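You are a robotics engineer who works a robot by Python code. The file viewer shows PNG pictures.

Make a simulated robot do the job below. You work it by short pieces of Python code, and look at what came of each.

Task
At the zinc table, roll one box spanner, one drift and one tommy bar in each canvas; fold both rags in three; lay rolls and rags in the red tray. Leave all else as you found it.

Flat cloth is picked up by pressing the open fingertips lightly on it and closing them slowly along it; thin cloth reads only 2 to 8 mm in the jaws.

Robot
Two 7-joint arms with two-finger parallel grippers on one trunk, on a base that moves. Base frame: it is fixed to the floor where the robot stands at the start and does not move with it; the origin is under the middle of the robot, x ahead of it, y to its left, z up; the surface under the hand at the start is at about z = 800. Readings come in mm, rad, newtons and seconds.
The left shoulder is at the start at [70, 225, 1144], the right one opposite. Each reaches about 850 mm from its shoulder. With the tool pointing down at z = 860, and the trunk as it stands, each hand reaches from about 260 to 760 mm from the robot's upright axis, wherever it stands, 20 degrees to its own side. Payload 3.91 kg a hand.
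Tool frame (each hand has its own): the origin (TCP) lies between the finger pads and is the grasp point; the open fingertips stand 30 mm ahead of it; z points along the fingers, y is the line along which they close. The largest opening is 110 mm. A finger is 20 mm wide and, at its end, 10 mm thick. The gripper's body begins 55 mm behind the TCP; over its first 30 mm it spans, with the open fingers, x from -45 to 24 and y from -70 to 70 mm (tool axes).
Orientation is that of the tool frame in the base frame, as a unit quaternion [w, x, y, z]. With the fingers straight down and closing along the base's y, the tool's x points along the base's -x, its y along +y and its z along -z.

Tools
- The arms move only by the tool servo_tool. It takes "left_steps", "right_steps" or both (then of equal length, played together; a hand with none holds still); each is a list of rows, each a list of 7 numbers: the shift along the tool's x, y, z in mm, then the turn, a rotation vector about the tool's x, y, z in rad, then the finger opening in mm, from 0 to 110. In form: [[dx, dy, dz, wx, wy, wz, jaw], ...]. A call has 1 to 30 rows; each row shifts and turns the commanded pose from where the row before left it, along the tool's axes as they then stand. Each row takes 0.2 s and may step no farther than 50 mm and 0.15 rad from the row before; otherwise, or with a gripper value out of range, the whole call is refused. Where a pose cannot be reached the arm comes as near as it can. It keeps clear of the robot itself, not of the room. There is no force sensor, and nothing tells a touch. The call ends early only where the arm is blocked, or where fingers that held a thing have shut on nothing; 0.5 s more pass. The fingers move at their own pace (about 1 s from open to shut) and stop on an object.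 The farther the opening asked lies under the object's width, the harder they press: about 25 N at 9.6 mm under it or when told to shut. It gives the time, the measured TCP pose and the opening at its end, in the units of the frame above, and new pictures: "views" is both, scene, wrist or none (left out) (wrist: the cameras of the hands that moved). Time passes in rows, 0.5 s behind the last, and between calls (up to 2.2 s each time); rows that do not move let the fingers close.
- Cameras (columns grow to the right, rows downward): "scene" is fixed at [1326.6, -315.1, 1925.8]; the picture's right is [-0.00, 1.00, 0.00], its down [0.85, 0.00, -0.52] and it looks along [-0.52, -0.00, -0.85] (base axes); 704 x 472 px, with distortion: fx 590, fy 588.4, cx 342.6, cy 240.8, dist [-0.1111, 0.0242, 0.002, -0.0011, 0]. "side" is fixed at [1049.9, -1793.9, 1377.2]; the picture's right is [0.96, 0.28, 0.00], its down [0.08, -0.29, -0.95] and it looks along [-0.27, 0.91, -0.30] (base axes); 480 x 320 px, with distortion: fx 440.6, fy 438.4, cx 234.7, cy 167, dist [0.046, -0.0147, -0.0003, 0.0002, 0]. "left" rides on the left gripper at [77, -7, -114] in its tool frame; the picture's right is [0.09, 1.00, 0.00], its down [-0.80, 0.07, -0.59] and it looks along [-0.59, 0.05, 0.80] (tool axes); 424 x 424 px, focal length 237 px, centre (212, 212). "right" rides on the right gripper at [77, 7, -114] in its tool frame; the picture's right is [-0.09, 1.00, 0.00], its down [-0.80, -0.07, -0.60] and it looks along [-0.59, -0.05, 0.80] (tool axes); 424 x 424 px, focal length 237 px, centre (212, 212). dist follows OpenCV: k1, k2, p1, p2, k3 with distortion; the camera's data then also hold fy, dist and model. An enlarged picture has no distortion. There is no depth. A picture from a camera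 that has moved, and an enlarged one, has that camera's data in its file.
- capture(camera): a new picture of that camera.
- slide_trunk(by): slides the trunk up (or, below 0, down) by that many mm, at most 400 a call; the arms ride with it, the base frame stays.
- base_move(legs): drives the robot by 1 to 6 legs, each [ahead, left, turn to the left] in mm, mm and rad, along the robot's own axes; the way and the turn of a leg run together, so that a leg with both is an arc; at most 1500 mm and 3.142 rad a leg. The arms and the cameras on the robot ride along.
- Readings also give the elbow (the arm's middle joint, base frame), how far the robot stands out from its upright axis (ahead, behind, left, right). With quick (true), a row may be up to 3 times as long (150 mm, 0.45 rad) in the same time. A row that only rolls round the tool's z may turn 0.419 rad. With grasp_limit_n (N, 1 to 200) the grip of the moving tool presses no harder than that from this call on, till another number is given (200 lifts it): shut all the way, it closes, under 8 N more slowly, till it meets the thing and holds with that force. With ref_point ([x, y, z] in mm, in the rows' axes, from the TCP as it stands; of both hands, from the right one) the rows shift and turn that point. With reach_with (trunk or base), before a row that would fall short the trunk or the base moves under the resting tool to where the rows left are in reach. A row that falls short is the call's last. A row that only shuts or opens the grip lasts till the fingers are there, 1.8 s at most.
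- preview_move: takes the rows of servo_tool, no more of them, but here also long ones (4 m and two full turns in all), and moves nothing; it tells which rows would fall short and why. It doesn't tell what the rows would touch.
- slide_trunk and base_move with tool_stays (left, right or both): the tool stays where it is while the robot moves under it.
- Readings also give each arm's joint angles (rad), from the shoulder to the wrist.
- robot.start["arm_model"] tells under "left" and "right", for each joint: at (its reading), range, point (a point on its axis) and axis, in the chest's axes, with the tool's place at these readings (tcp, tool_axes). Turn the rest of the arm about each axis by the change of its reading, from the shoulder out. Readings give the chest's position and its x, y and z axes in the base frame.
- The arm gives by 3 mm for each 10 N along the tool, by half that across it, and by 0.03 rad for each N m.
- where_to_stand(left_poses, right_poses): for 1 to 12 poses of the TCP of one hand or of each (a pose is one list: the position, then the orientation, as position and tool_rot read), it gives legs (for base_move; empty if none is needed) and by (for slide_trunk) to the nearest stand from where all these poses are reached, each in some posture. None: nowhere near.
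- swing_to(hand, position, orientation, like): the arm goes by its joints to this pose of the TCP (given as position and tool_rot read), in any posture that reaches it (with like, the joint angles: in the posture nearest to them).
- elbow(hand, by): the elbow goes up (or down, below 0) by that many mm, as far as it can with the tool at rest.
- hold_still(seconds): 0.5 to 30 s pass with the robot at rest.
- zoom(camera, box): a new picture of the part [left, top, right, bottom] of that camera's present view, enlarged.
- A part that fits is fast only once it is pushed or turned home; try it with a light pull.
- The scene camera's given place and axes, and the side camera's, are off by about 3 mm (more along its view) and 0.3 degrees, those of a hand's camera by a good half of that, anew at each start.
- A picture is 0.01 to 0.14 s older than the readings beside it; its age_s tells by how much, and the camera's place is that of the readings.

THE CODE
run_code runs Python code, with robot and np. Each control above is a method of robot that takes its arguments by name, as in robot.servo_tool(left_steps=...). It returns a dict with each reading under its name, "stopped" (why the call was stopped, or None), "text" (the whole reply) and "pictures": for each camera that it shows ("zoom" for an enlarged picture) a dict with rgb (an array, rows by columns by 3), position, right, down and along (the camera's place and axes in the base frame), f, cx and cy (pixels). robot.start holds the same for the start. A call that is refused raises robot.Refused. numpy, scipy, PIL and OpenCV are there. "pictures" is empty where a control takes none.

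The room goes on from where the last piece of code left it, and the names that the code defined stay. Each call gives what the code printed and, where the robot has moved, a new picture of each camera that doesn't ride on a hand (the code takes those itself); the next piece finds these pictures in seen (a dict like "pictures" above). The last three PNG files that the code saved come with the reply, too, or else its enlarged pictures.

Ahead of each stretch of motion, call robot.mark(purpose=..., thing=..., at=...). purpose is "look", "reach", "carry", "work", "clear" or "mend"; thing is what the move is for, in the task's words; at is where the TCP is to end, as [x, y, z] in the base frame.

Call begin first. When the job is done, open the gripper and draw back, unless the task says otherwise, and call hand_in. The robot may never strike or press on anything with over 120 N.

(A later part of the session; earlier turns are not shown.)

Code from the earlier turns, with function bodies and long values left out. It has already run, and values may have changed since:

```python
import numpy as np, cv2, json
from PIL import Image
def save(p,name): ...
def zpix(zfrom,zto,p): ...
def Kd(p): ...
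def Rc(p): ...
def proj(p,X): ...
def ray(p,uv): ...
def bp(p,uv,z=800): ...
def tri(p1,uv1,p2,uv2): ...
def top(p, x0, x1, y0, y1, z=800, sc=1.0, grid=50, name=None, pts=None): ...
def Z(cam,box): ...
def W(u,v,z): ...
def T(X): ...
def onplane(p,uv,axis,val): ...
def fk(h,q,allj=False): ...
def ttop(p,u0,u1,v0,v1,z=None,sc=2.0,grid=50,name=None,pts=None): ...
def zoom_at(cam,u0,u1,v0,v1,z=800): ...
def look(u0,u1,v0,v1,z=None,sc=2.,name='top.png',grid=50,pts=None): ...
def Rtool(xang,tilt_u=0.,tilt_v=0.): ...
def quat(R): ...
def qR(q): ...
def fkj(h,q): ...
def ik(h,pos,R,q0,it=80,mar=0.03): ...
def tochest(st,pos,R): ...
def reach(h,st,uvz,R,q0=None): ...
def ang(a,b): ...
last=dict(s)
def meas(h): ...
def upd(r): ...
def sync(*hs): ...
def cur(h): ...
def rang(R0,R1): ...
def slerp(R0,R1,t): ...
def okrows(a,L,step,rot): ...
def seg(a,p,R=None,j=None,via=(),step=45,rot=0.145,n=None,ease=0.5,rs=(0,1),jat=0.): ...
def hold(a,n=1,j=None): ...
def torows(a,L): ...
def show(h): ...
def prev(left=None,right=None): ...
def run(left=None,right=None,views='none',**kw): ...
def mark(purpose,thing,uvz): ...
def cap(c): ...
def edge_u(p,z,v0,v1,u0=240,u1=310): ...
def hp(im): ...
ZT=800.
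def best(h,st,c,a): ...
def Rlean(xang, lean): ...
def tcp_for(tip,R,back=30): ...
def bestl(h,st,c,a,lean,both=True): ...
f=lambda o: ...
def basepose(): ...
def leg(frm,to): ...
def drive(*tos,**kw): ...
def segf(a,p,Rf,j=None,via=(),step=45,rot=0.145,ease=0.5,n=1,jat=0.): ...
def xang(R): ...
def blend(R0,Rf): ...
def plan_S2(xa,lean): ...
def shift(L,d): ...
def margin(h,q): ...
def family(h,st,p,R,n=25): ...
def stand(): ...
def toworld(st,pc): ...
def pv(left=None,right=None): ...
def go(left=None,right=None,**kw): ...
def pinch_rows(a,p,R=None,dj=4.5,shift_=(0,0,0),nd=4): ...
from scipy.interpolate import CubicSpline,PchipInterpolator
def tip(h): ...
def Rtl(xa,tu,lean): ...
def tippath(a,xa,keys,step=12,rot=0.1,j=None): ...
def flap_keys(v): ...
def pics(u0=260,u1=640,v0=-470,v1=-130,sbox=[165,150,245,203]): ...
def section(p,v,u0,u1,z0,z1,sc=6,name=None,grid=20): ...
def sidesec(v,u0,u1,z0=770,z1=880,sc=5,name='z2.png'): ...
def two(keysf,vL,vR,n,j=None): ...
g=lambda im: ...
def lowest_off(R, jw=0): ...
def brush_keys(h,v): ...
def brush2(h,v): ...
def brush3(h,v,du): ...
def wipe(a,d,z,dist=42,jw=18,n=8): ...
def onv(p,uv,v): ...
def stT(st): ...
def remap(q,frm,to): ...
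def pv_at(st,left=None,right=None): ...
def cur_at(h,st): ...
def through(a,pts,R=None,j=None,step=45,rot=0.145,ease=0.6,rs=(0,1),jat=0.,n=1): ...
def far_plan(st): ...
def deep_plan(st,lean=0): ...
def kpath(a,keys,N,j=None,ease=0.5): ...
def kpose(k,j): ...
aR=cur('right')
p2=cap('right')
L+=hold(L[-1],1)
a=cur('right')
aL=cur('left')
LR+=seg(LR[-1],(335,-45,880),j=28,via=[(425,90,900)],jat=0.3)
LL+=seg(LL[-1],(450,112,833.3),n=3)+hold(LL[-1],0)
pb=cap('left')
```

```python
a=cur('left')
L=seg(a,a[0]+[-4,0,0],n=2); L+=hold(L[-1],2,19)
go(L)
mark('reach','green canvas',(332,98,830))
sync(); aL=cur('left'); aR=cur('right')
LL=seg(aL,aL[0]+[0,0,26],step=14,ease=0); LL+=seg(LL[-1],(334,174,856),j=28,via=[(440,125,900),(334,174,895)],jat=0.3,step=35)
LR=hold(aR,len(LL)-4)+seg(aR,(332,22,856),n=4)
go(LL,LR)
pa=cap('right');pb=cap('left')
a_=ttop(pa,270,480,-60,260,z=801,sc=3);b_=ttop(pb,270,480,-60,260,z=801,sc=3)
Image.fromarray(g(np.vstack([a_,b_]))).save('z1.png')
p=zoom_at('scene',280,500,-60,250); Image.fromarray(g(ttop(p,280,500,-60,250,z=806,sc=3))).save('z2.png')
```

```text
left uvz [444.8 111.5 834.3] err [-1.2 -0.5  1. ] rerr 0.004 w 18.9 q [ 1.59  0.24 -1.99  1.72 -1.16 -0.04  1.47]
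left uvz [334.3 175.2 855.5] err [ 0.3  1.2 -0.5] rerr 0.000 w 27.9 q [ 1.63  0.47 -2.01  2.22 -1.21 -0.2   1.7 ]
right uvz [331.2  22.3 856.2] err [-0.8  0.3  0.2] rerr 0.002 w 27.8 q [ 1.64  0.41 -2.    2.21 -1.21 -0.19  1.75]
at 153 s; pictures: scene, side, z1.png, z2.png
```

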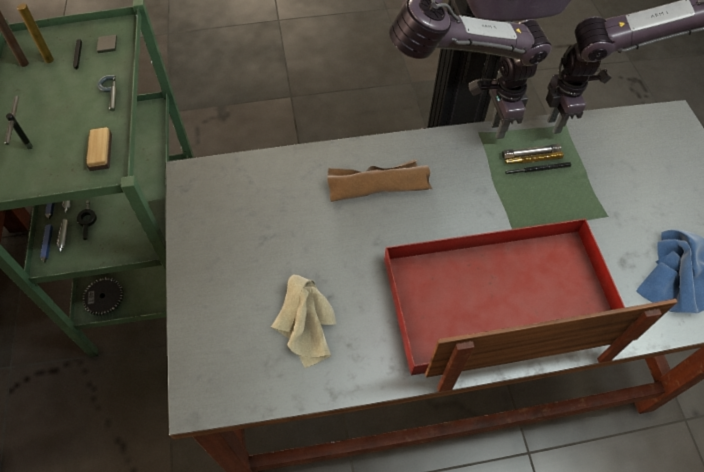

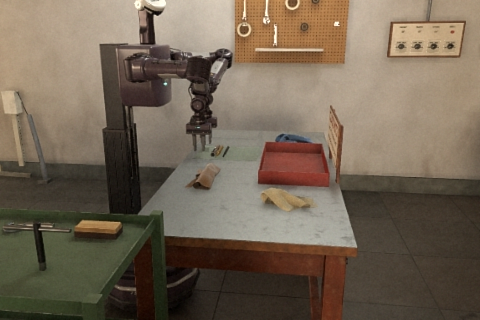

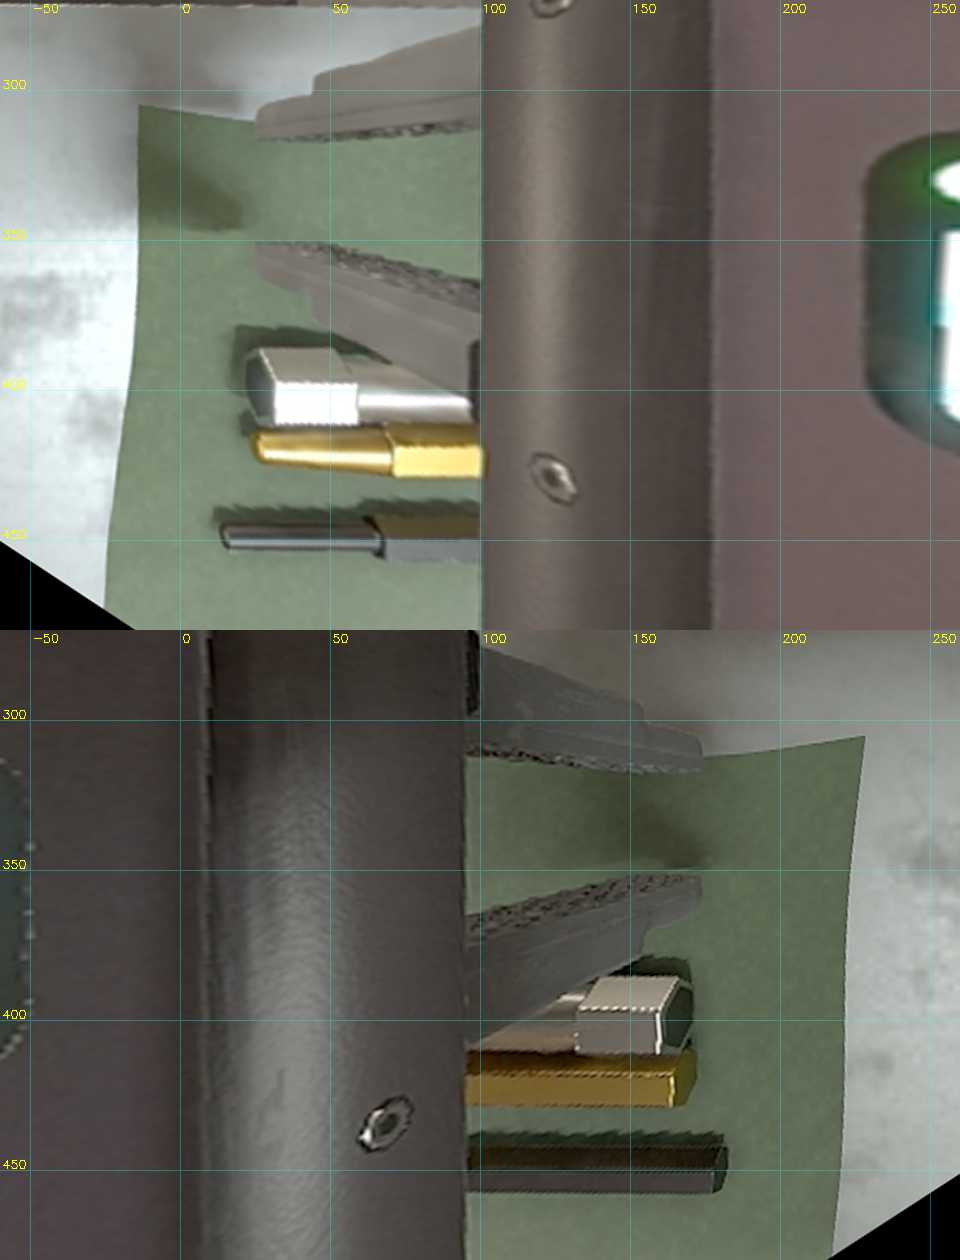

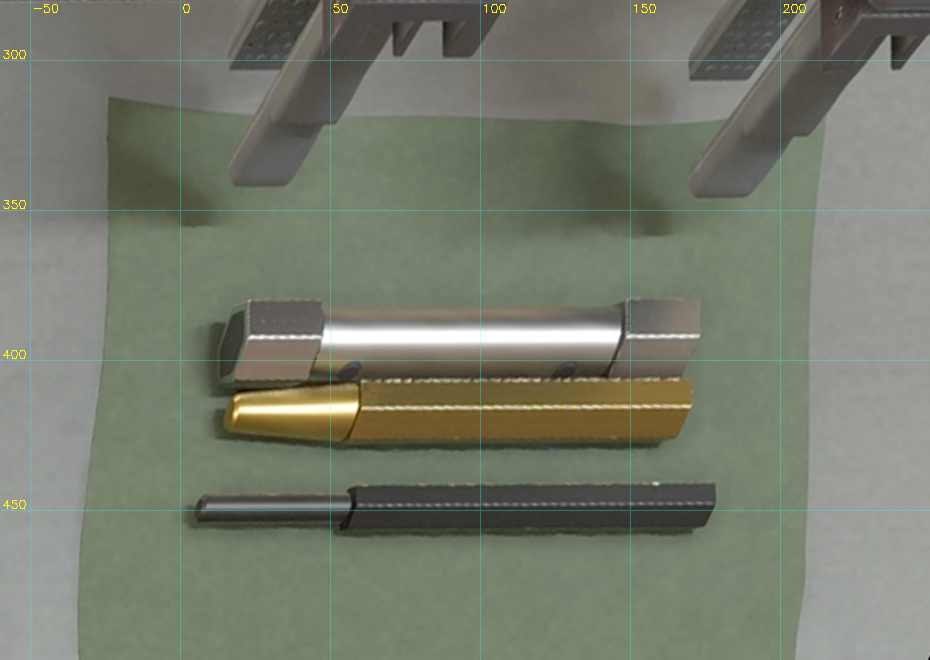

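```python
sync(); aL=cur('left'); aR=cur('right')
LL=pinch_rows(aL,(333.5,174,829.3),dj=4,shift_=(10,0,0),nd=3); LR=pinch_rows(aR,(330,22,829.3),dj=4,shift_=(10,0,0),nd=3)
go(LL,LR)
assert last['left_width']>0.8 and last['right_width']>0.8
def fk_(v,u0): return [(u0,v,799.3,0,0),(351,v,830,-3,-1),(371,v,850,-10,-3),(394,v,856,-20,-6),(414,v,851,-30,-8),(427,v,842,-37,-10),(436,v,834,-40,-10)]
LL=tippath(cur('left'),90,fk_(174,343.5),step=(17,)); LR=tippath(cur('right'),270,fk_(22,340),step=(17,))
mark('work','green canvas',(LL[-1][0]+LR[-1][0])/2)
go(LL,LR)
sidesec(18,340,520,name='z2.png')
pa=Z('right',[110,60,310,240]);pb=Z('left',[110,60,310,240])
Image.fromarray(g(np.hstack([pa['rgb'],pb['rgb']]))).save('z1.png')
```

```text
left uvz [342.9 174.2 831. ] err [-0.6  0.2  1.7] rerr 0.006 w 2.0 q [ 1.58  0.46 -2.06  2.14 -1.15 -0.25  1.64]
right uvz [338.6  22.8 830.6] err [-1.4  0.8  1.3] rerr 0.007 w 1.8 q [ 1.59  0.39 -2.06  2.13 -1.15 -0.24  1.68]
left uvz [455.8 178.3 856.6] err [ 0.8 -0.9 -0. ] rerr 0.003 w 2.0 q [ 1.61  0.24 -2.17  1.24 -1.27  0.9   0.97]
right uvz [455.   16.8 856. ] err [-0.   0.  -0.6] rerr 0.005 w 1.8 q [ 1.61  0.2  -2.17  1.22 -1.26  0.91  0.98]
at 160 s; pictures: scene, side, z2.png, z1.png
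```

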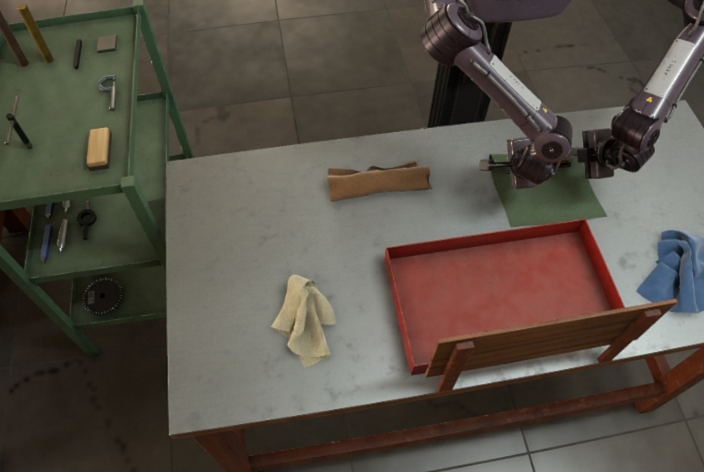

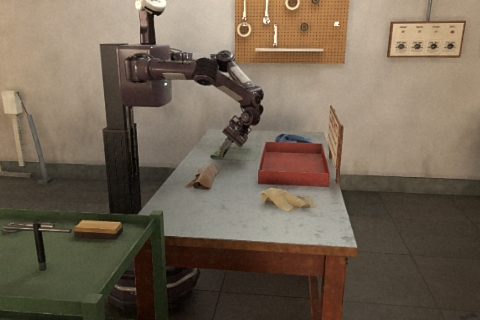

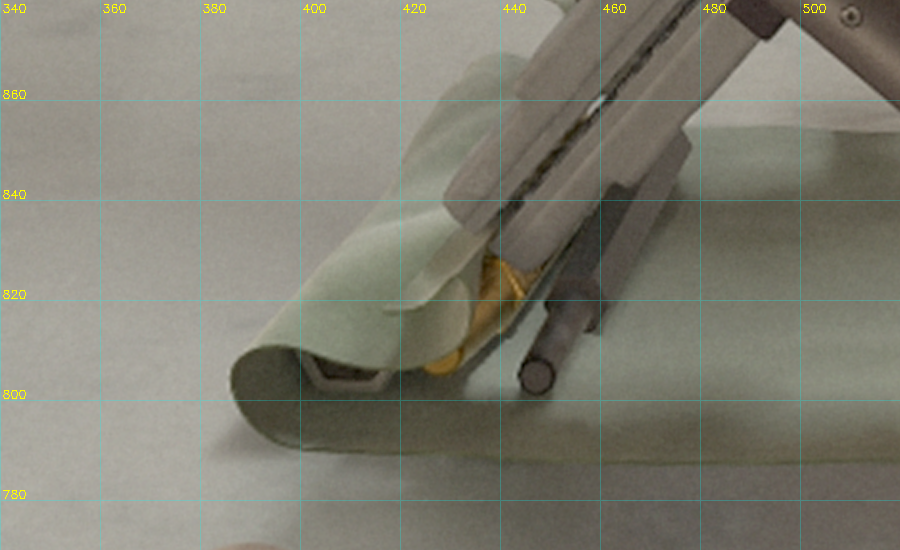

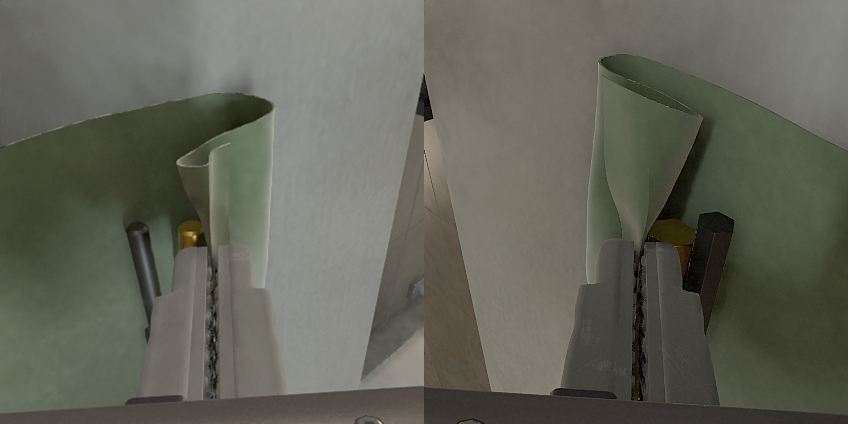

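```python
LL,LR=two(lambda v:[(436,v,834,-40,-10),(444,v,831,-40,-10)],174,22,2)
go(LL,LR)
mark('reach','green canvas',(588,98,830))
LL=hold(cur('left'),2,14); LR=hold(cur('right'),2,14)
kf=lambda v:[(444,v,831,-40,-10),(466,v,833,-36,-9),(520,v,840,-18,-5),(587,v,826,0,0)]
LL+=tippath(LL[-1],90,kf(174),step=(10,),j=28); LR+=tippath(LR[-1],270,kf(22),step=(10,),j=28)
LL[2:5]=[(q[0],q[1],14) for q in LL[2:5]]; LR[2:5]=[(q[0],q[1],14) for q in LR[2:5]]
go(LL,LR)
sidesec(18,360,540,name='z2.png')
pa=cap('right');pb=cap('left')
a_=ttop(pa,400,650,-60,260,z=801,sc=2.5);b_=ttop(pb,400,650,-60,260,z=801,sc=2.5)
Image.fromarray(g(np.vstack([a_,b_]))).save('z1.png')
p=zoom_at('scene',360,640,-60,250); Image.fromarray(g(ttop(p,360,640,-60,250,z=810,sc=3))).save('z3.png')
```

```text
left uvz [463.6 179.1 853.3] err [ 0.6 -0.1 -0.3] rerr 0.004 w 2.0 q [ 1.61  0.21 -2.2   1.18 -1.28  0.93  0.94]
right uvz [463.   17.  852.8] err [ 0.   0.3 -0.8] rerr 0.005 w 1.8 q [ 1.6   0.17 -2.2   1.17 -1.26  0.94  0.96]
left uvz [587.9 173.4 856.1] err [ 0.9 -0.6  0.1] rerr 0.008 w 27.9 q [ 1.71  0.22 -2.15  1.29 -1.06  0.27  1.11]
right uvz [586.5  22.5 855.9] err [-0.5  0.5 -0.1] rerr 0.007 w 27.8 q [ 1.72  0.17 -2.17  1.27 -1.05  0.3   1.13]
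at 165 s; pictures: scene, side, z2.png, z1.png, z3.png
```

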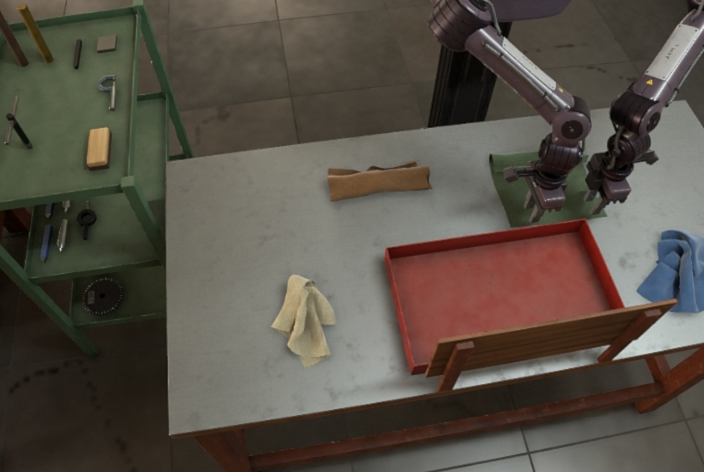

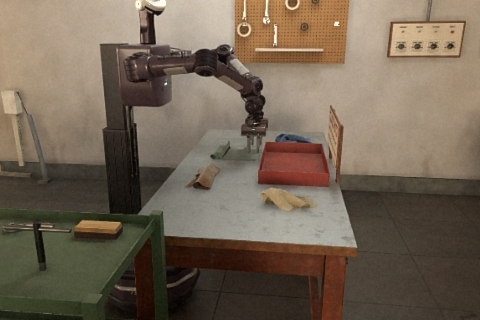

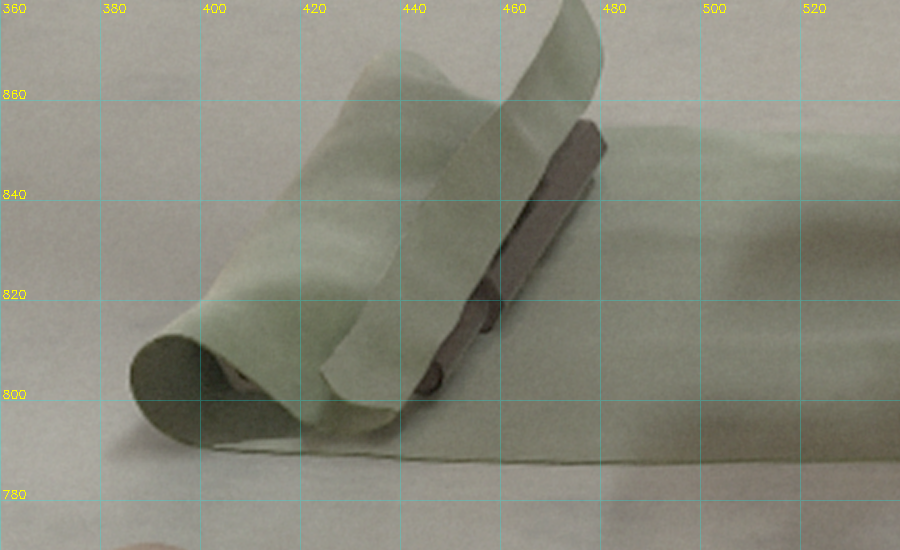

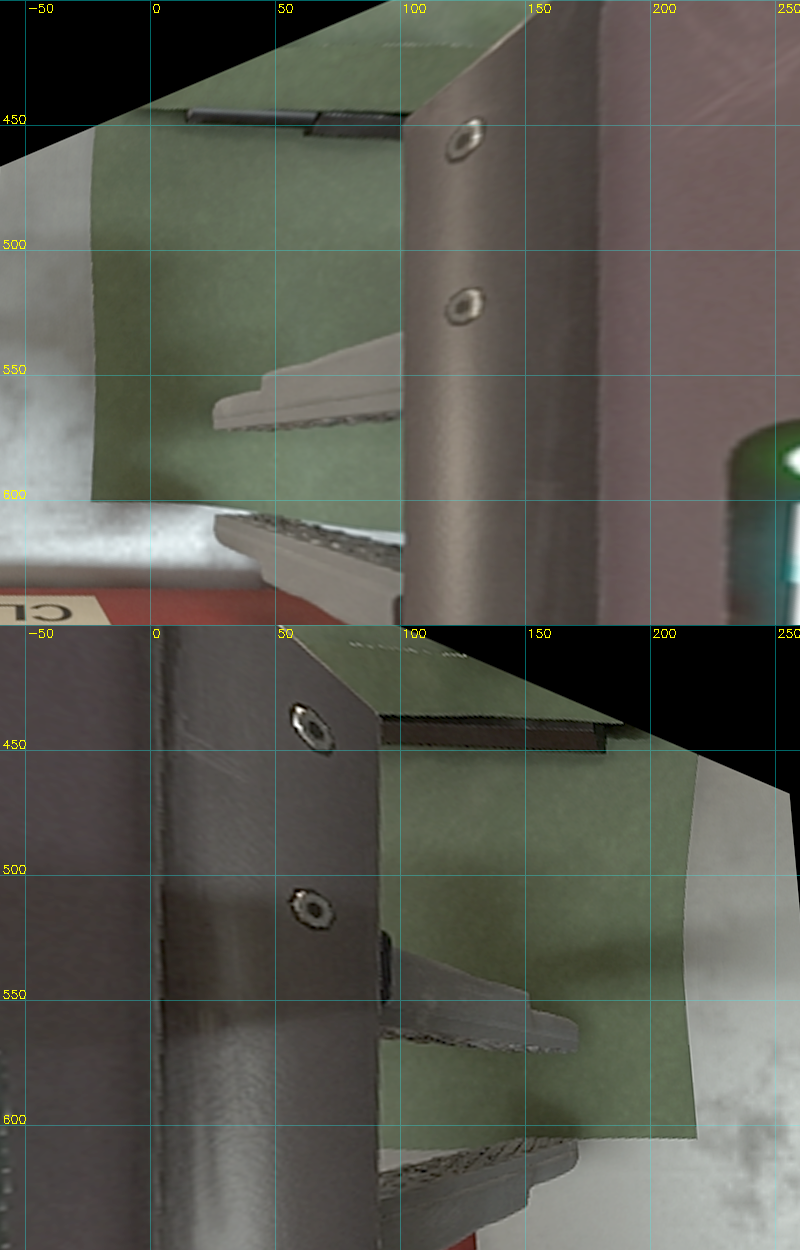

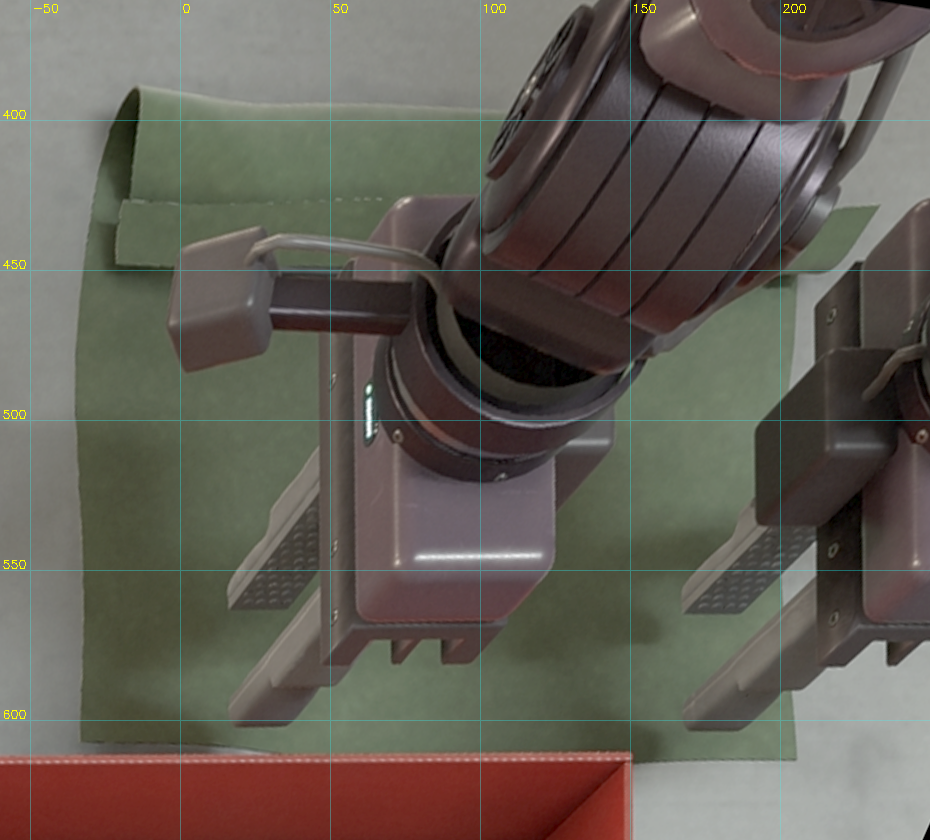

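```python
sync(); aL=cur('left'); aR=cur('right')
LL=pinch_rows(aL,(586.5,174,829.3),dj=4,shift_=(-10,0,0),nd=3); LR=pinch_rows(aR,(582,22,829.3),dj=4,shift_=(-10,0,0),nd=3)
go(LL,LR)
assert last['left_width']>0.8 and last['right_width']>0.8
def tk(v,u0,d): return [(u0,v,799.3,0,0),(u0-9,v,843,0,-1),(530,v,887+d,2,-3),(476,v,912+d,5,-3),(418,v,906+d,7,-2),(376-d,v,873,7,0),(362-d,v,838,4,0),(365-d,v,816,1,0),(369-d,v,806,0,0)]
LL=tippath(cur('left'),90,tk(174,576.5,3),step=(20,)); LR=tippath(cur('right'),270,tk(22,572,0),step=(20,))
mark('work','green canvas',(368,98,836))
go(LL,LR)
sidesec(18,330,510,name='z2.png')
p=zoom_at('scene',320,520,-60,250); Image.fromarray(g(ttop(p,320,520,-60,250,z=806,sc=3))).save('z3.png')
```

```text
left uvz [576.7 172.8 830.9] err [ 0.2 -1.2  1.6] rerr 0.006 w 1.8 q [ 1.67  0.22 -2.18  1.31 -1.01  0.24  1.13]
right uvz [573.2  22.1 831. ] err [1.2 0.1 1.7] rerr 0.006 w 1.8 q [ 1.67  0.18 -2.17  1.3  -1.02  0.24  1.15]
left uvz [364.6 174.1 837.4] err [-1.4  0.1  1.4] rerr 0.001 w 1.8 q [ 1.71  0.42 -2.14  2.11 -1.06 -0.15  1.62]
right uvz [367.7  21.8 835.8] err [-1.3 -0.2 -0.2] rerr 0.005 w 1.8 q [ 1.71  0.36 -2.14  2.08 -1.06 -0.13  1.64]
at 172 s; pictures: scene, side, z2.png, z3.png
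```

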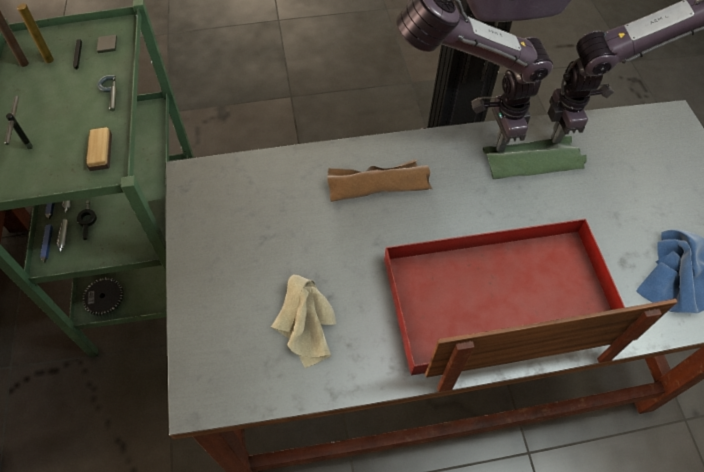

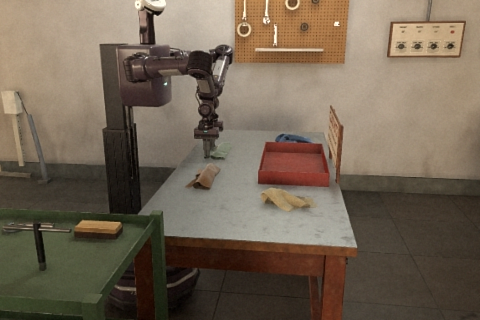

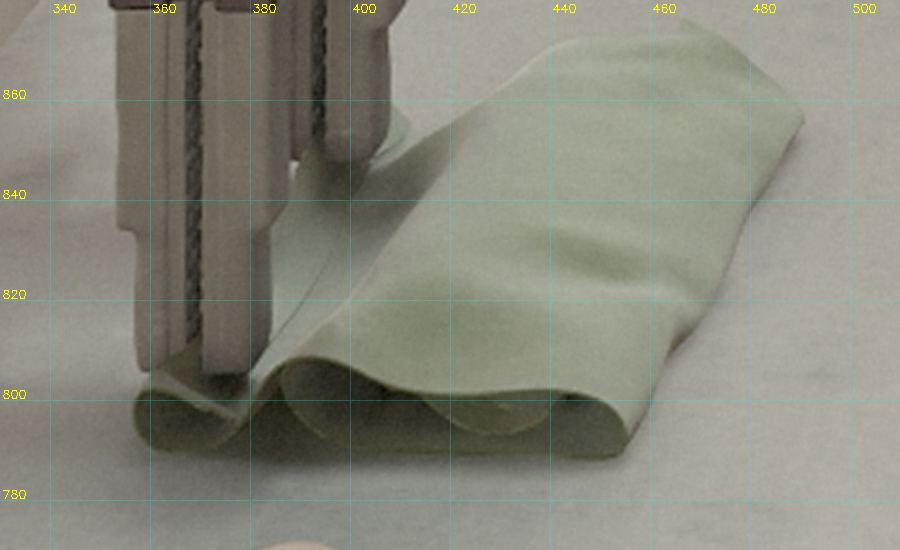

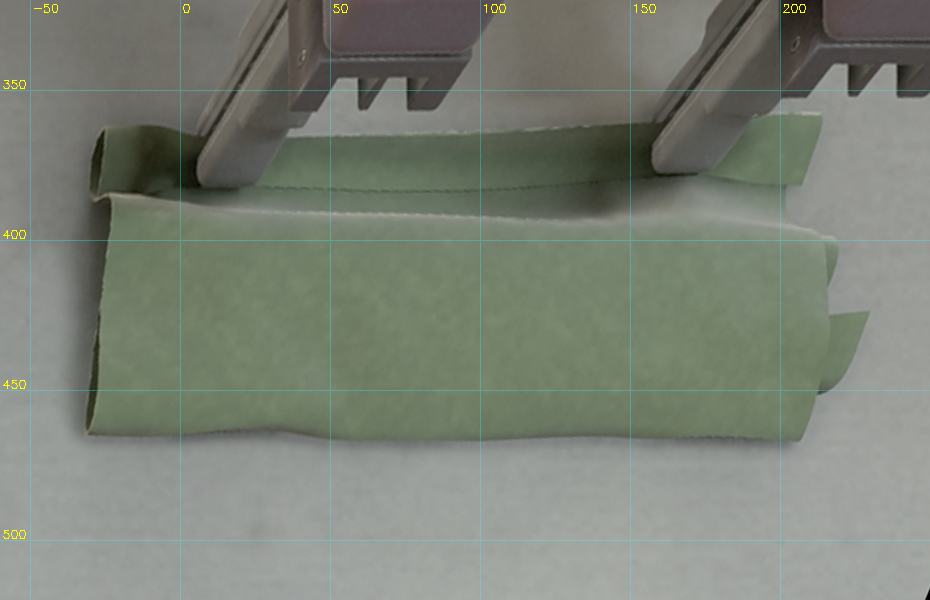

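```python
LL=seg(cur('left'),cur('left')[0]+[-13,0,0],n=3); LR=seg(cur('right'),cur('right')[0]+[-13,0,0],n=3)
LL+=hold(LL[-1],1,16); LR+=hold(LR[-1],1,16)
go(LL,LR)
mark('reach','green roll',(424,98,830))
sync(); aL=cur('left'); aR=cur('right')
LL=seg(aL,(424,200,868),j=92,via=[aL[0]+[-4,0,50],(410,200,885)],n=8,jat=0.3); LR=seg(aR,(424,-5,868),j=92,via=[aR[0]+[-4,0,50],(410,-5,885)],n=8,jat=0.3)
go(LL,LR)
sidesec(-10,320,500,name='z2.png')
pa=cap('right');pb=cap('left')
a_=ttop(pa,320,500,-80,100,z=808,sc=3);b_=ttop(pb,320,500,100,280,z=808,sc=3)
Image.fromarray(g(np.hstack([a_,b_]))).save('z1.png')
p=zoom_at('scene',320,520,-60,250); Image.fromarray(g(ttop(p,320,520,-60,250,z=806,sc=3))).save('z3.png')
```

```text
left uvz [352.2 174.1 836.8] err [-0.8  0.1  0.8] rerr 0.005 w 15.9 q [ 1.7   0.41 -2.14  2.14 -1.07 -0.17  1.66]
right uvz [356.1  21.8 835.6] err [ 0.1 -0.2 -0.4] rerr 0.005 w 15.9 q [ 1.7   0.36 -2.14  2.11 -1.06 -0.16  1.67]
left uvz [424.5 200.9 867. ] err [ 0.5  0.9 -1. ] rerr 0.005 w 91.8 q [ 1.8   0.51 -2.13  2.02 -1.09 -0.    1.45]
right uvz [424.2  -5.  868. ] err [0.2 0.  0. ] rerr 0.005 w 92.4 q [ 1.8   0.47 -2.12  2.   -1.08  0.01  1.47]
at 176 s; pictures: scene, side, z2.png, z1.png, z3.png
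```

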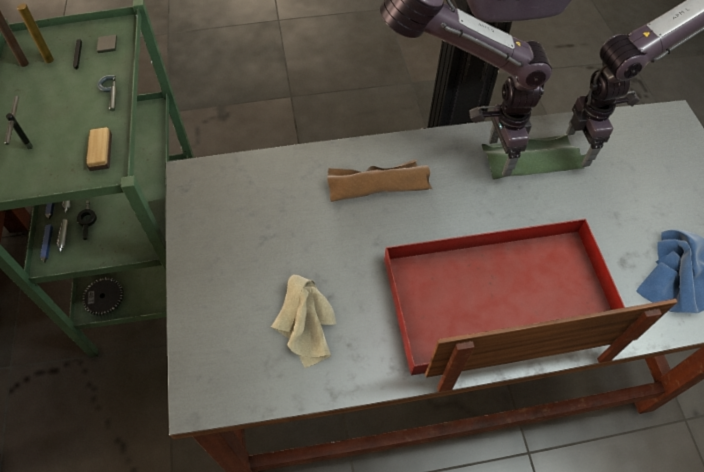

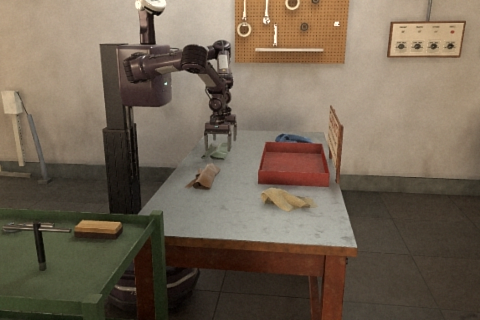

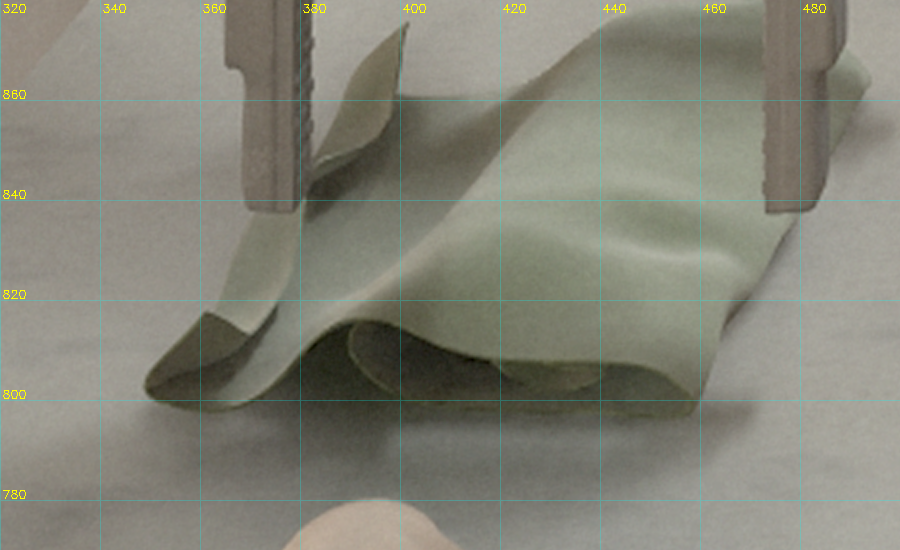

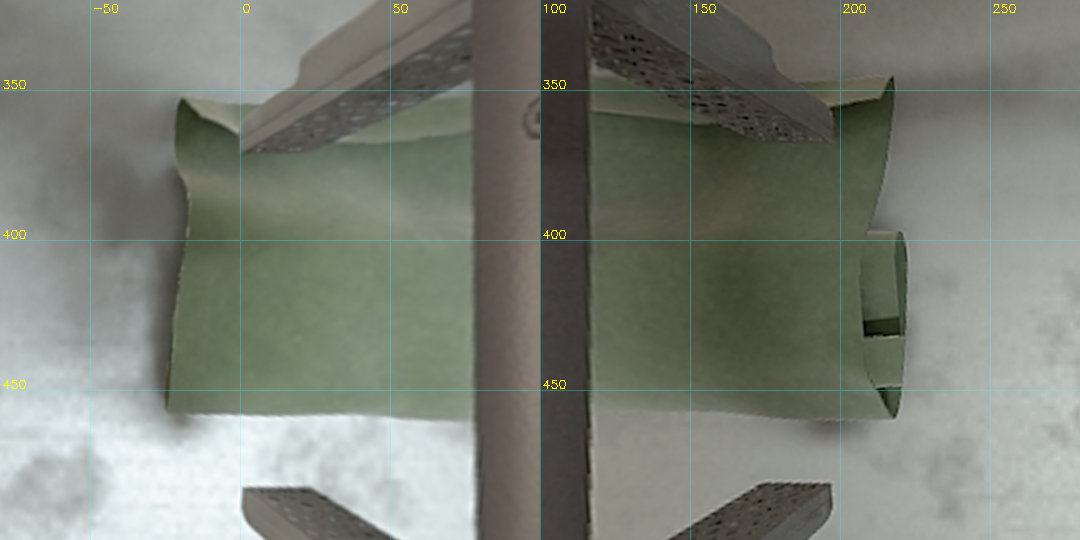

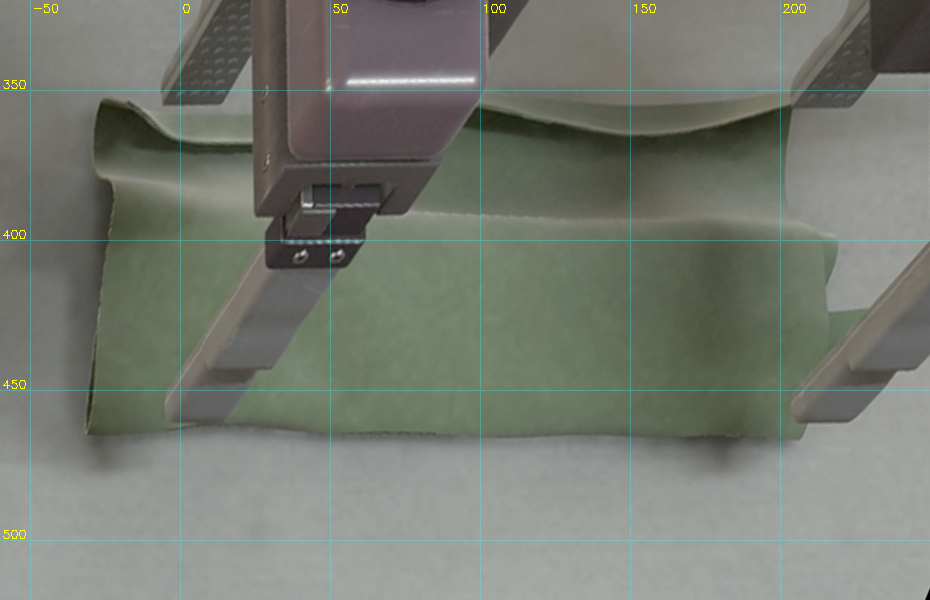

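```python
def gather(a,p,j0,dj=9,sh=(1.2,0,0),R=None):
    L=seg(a,p,R,j=j0,step=14,ease=0.9); q=L[-1]; L+=hold(q,1)
    for i,j in enumerate(list(np.arange(j0-dj,4,-dj))+[0]): L.append((q[0]+np.array(sh)*(i+1),q[1],float(j)))
    return L+hold(L[-1],2)
sync()
LL=gather(cur('left'),(426,197.5,830.3),84,sh=(-1.1,0,0)); LR=gather(cur('right'),(425,-2,830.3),84,sh=(-1.1,0,0))
go(LL,LR)
sidesec(-10,330,510,name='z2.png')
pa=Z('right',[110,60,310,240]);pb=Z('left',[110,60,310,240])
Image.fromarray(g(np.hstack([pa['rgb'],pb['rgb']]))).save('z1.png')
p=zoom_at('scene',320,520,-60,250); Image.fromarray(g(ttop(p,320,520,-60,250,z=806,sc=3))).save('z3.png')
```

```text
left uvz [416.4 196.1 831. ] err [ 0.3 -1.4  0.7] rerr 0.004 w 7.8 q [ 1.72  0.47 -2.17  1.98 -1.03 -0.07  1.44]
right uvz [415.9  -2.4 830.8] err [ 0.8 -0.4  0.5] rerr 0.013 w 4.8 q [ 1.73  0.42 -2.18  1.96 -1.02 -0.07  1.48]
at 180 s; pictures: scene, side, z2.png, z1.png, z3.png
```

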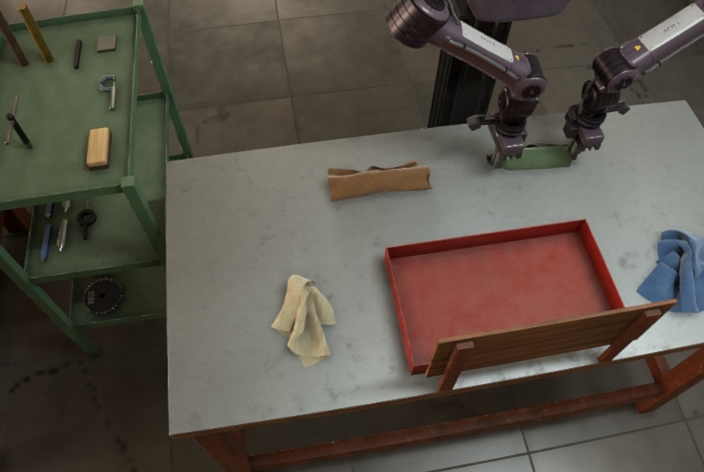

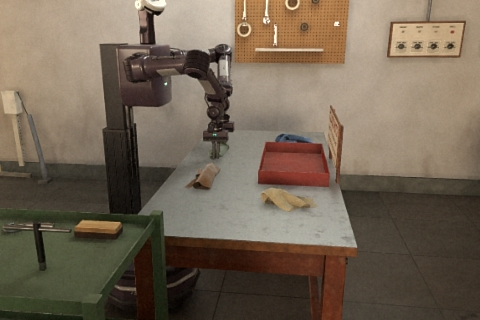

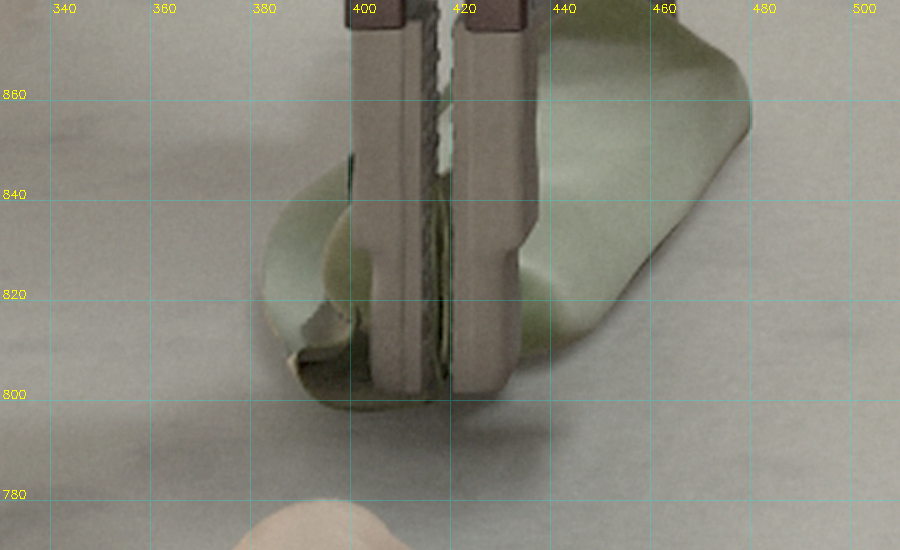

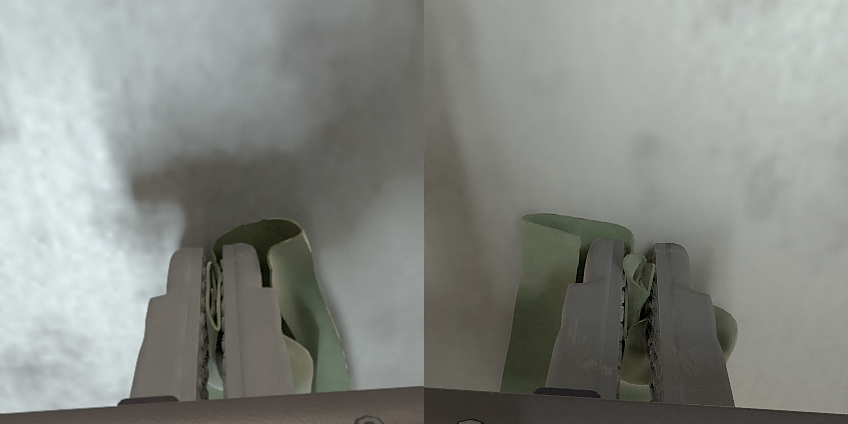

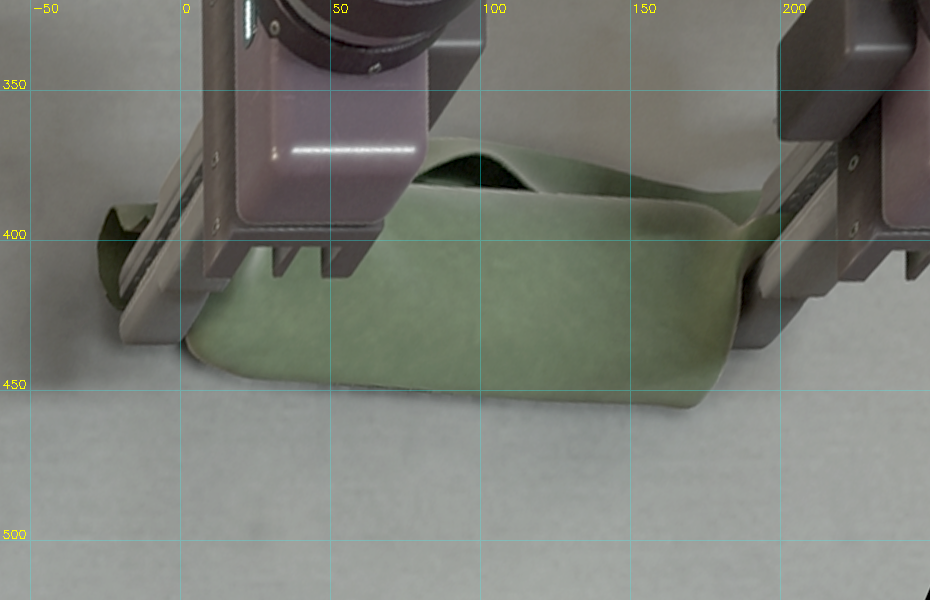

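```python
mark('work','green roll',(400,98,834))
aL=cur('left');aR=cur('right')
LL=seg(aL,aL[0]+[25,0,58],via=[aL[0]+[0,0,30]],step=10,ease=0.9); LR=seg(aR,aR[0]+[26,0,58],via=[aR[0]+[0,0,30]],n=len(LL),ease=0.9)
go(LL,LR)
sidesec(-10,350,530,z0=790,z1=920,name='z2.png')
pa=Z('right',[110,60,310,240]);pb=Z('left',[110,60,310,240])
Image.fromarray(g(np.hstack([pa['rgb'],pb['rgb']]))).save('z1.png')
p=zoom_at('scene',320,520,-60,290); save(p,'z3.png')
```

```text
left uvz [440.8 195.9 888.9] err [-0.3 -1.6  0.6] rerr 0.002 w 7.0 q [ 1.85  0.5  -2.1   1.98 -1.11  0.08  1.44]
right uvz [441.4  -2.1 889.1] err [ 0.3 -0.1  0.8] rerr 0.010 w 4.2 q [ 1.86  0.45 -2.11  1.97 -1.1   0.08  1.47]
at 183 s; pictures: scene, side, z2.png, z1.png, z3.png
```

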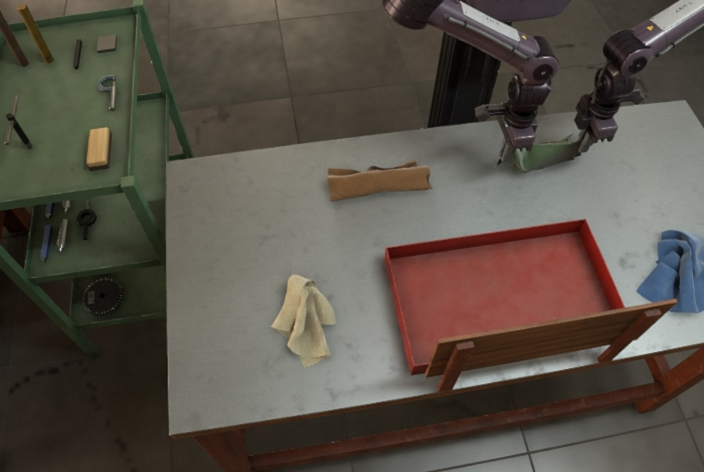

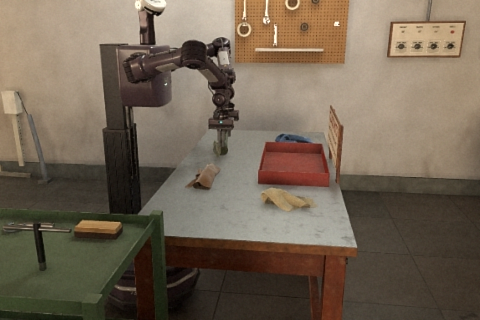

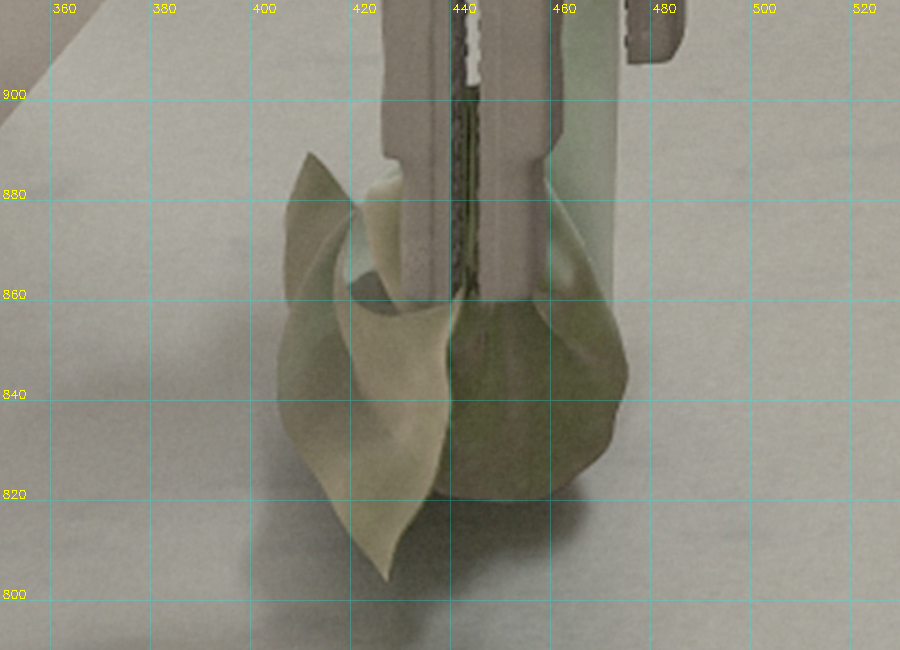

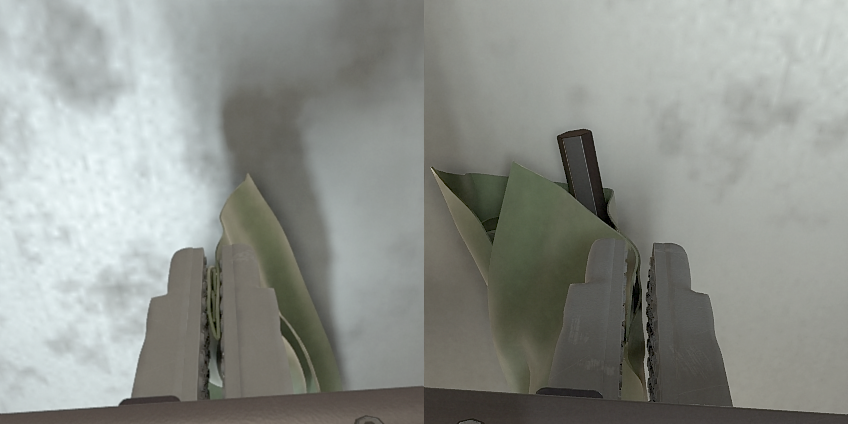

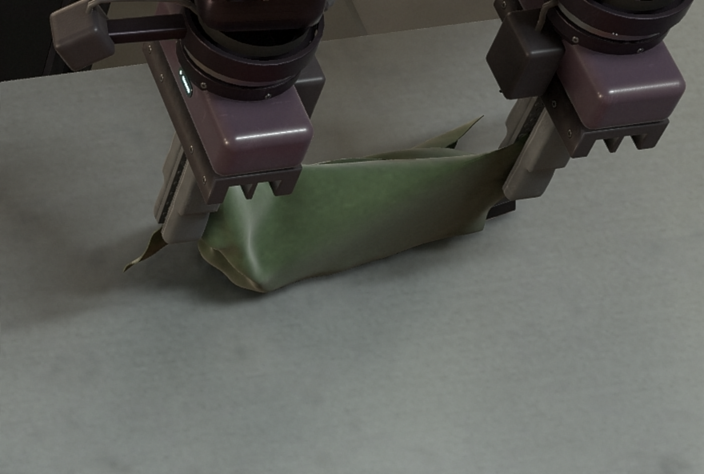

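```python
pb=cap('left'); ps=zoom_at('scene',380,500,120,290)
print([ (k,v) for k,v in ps.items() if k in('f','cx','cy')])
a_=ttop(pb,360,500,150,290,z=808,sc=4);b_=ttop(ps,360,500,150,290,z=803,sc=4)
Image.fromarray(g(np.hstack([a_,b_]))).save('z1.png'); Image.fromarray(g(ps['rgb'])).save('z2.png')
z=Z('side',[200,120,245,165]); Image.fromarray(g(z['rgb'])).save('z3.png')
```

```text
[('f', 4853.0), ('cx', -1640.3), ('cy', 904.7)]
at 183 s; pictures: z1.png, z2.png, z3.png
```

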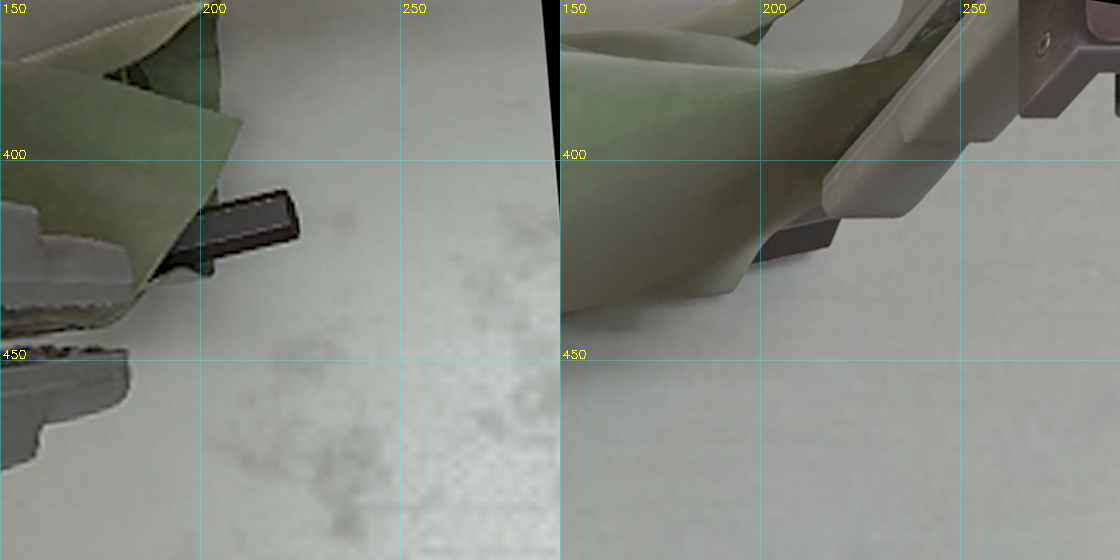

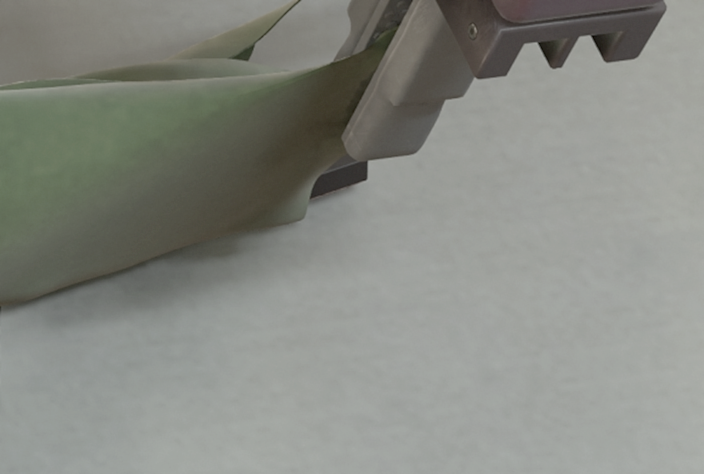

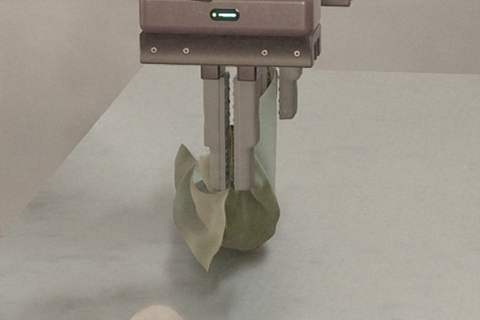

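```python
mark('mend','green roll',(430,98,840))
aL=cur('left');aR=cur('right')
LR=seg(aR,(428,-6,836),step=10,ease=0.9); LL=seg(aL,(428,197,850),n=len(LR),ease=0.9)
LL+=hold(LL[-1],2,45); LR+=hold(LR[-1],2,45)
LL+=seg(LL[-1],(428,240,885),n=4); LR+=seg(LR[-1],(428,-50,880),n=4)
go(LL,LR)
sidesec(-10,330,510,z0=780,z1=890,name='z2.png')
pa=cap('right');pb=cap('left')
a_=ttop(pa,330,510,-80,100,z=808,sc=3);b_=ttop(pb,330,510,100,280,z=808,sc=3)
Image.fromarray(g(np.hstack([a_,b_]))).save('z1.png')
p=zoom_at('scene',320,520,-60,270); Image.fromarray(g(ttop(p,320,520,-60,270,z=806,sc=3))).save('z3.png')
```

```text
left uvz [427.6 238.8 884.7] err [-0.4 -1.2 -0.3] rerr 0.004 w 45.0 q [ 1.88  0.64 -2.17  2.07 -1.1   0.03  1.37]
right uvz [428.2 -50.1 880. ] err [ 0.2 -0.1  0. ] rerr 0.009 w 45.1 q [ 1.88  0.6  -2.18  2.06 -1.08  0.03  1.38]
at 187 s; pictures: scene, side, z2.png, z1.png, z3.png
```

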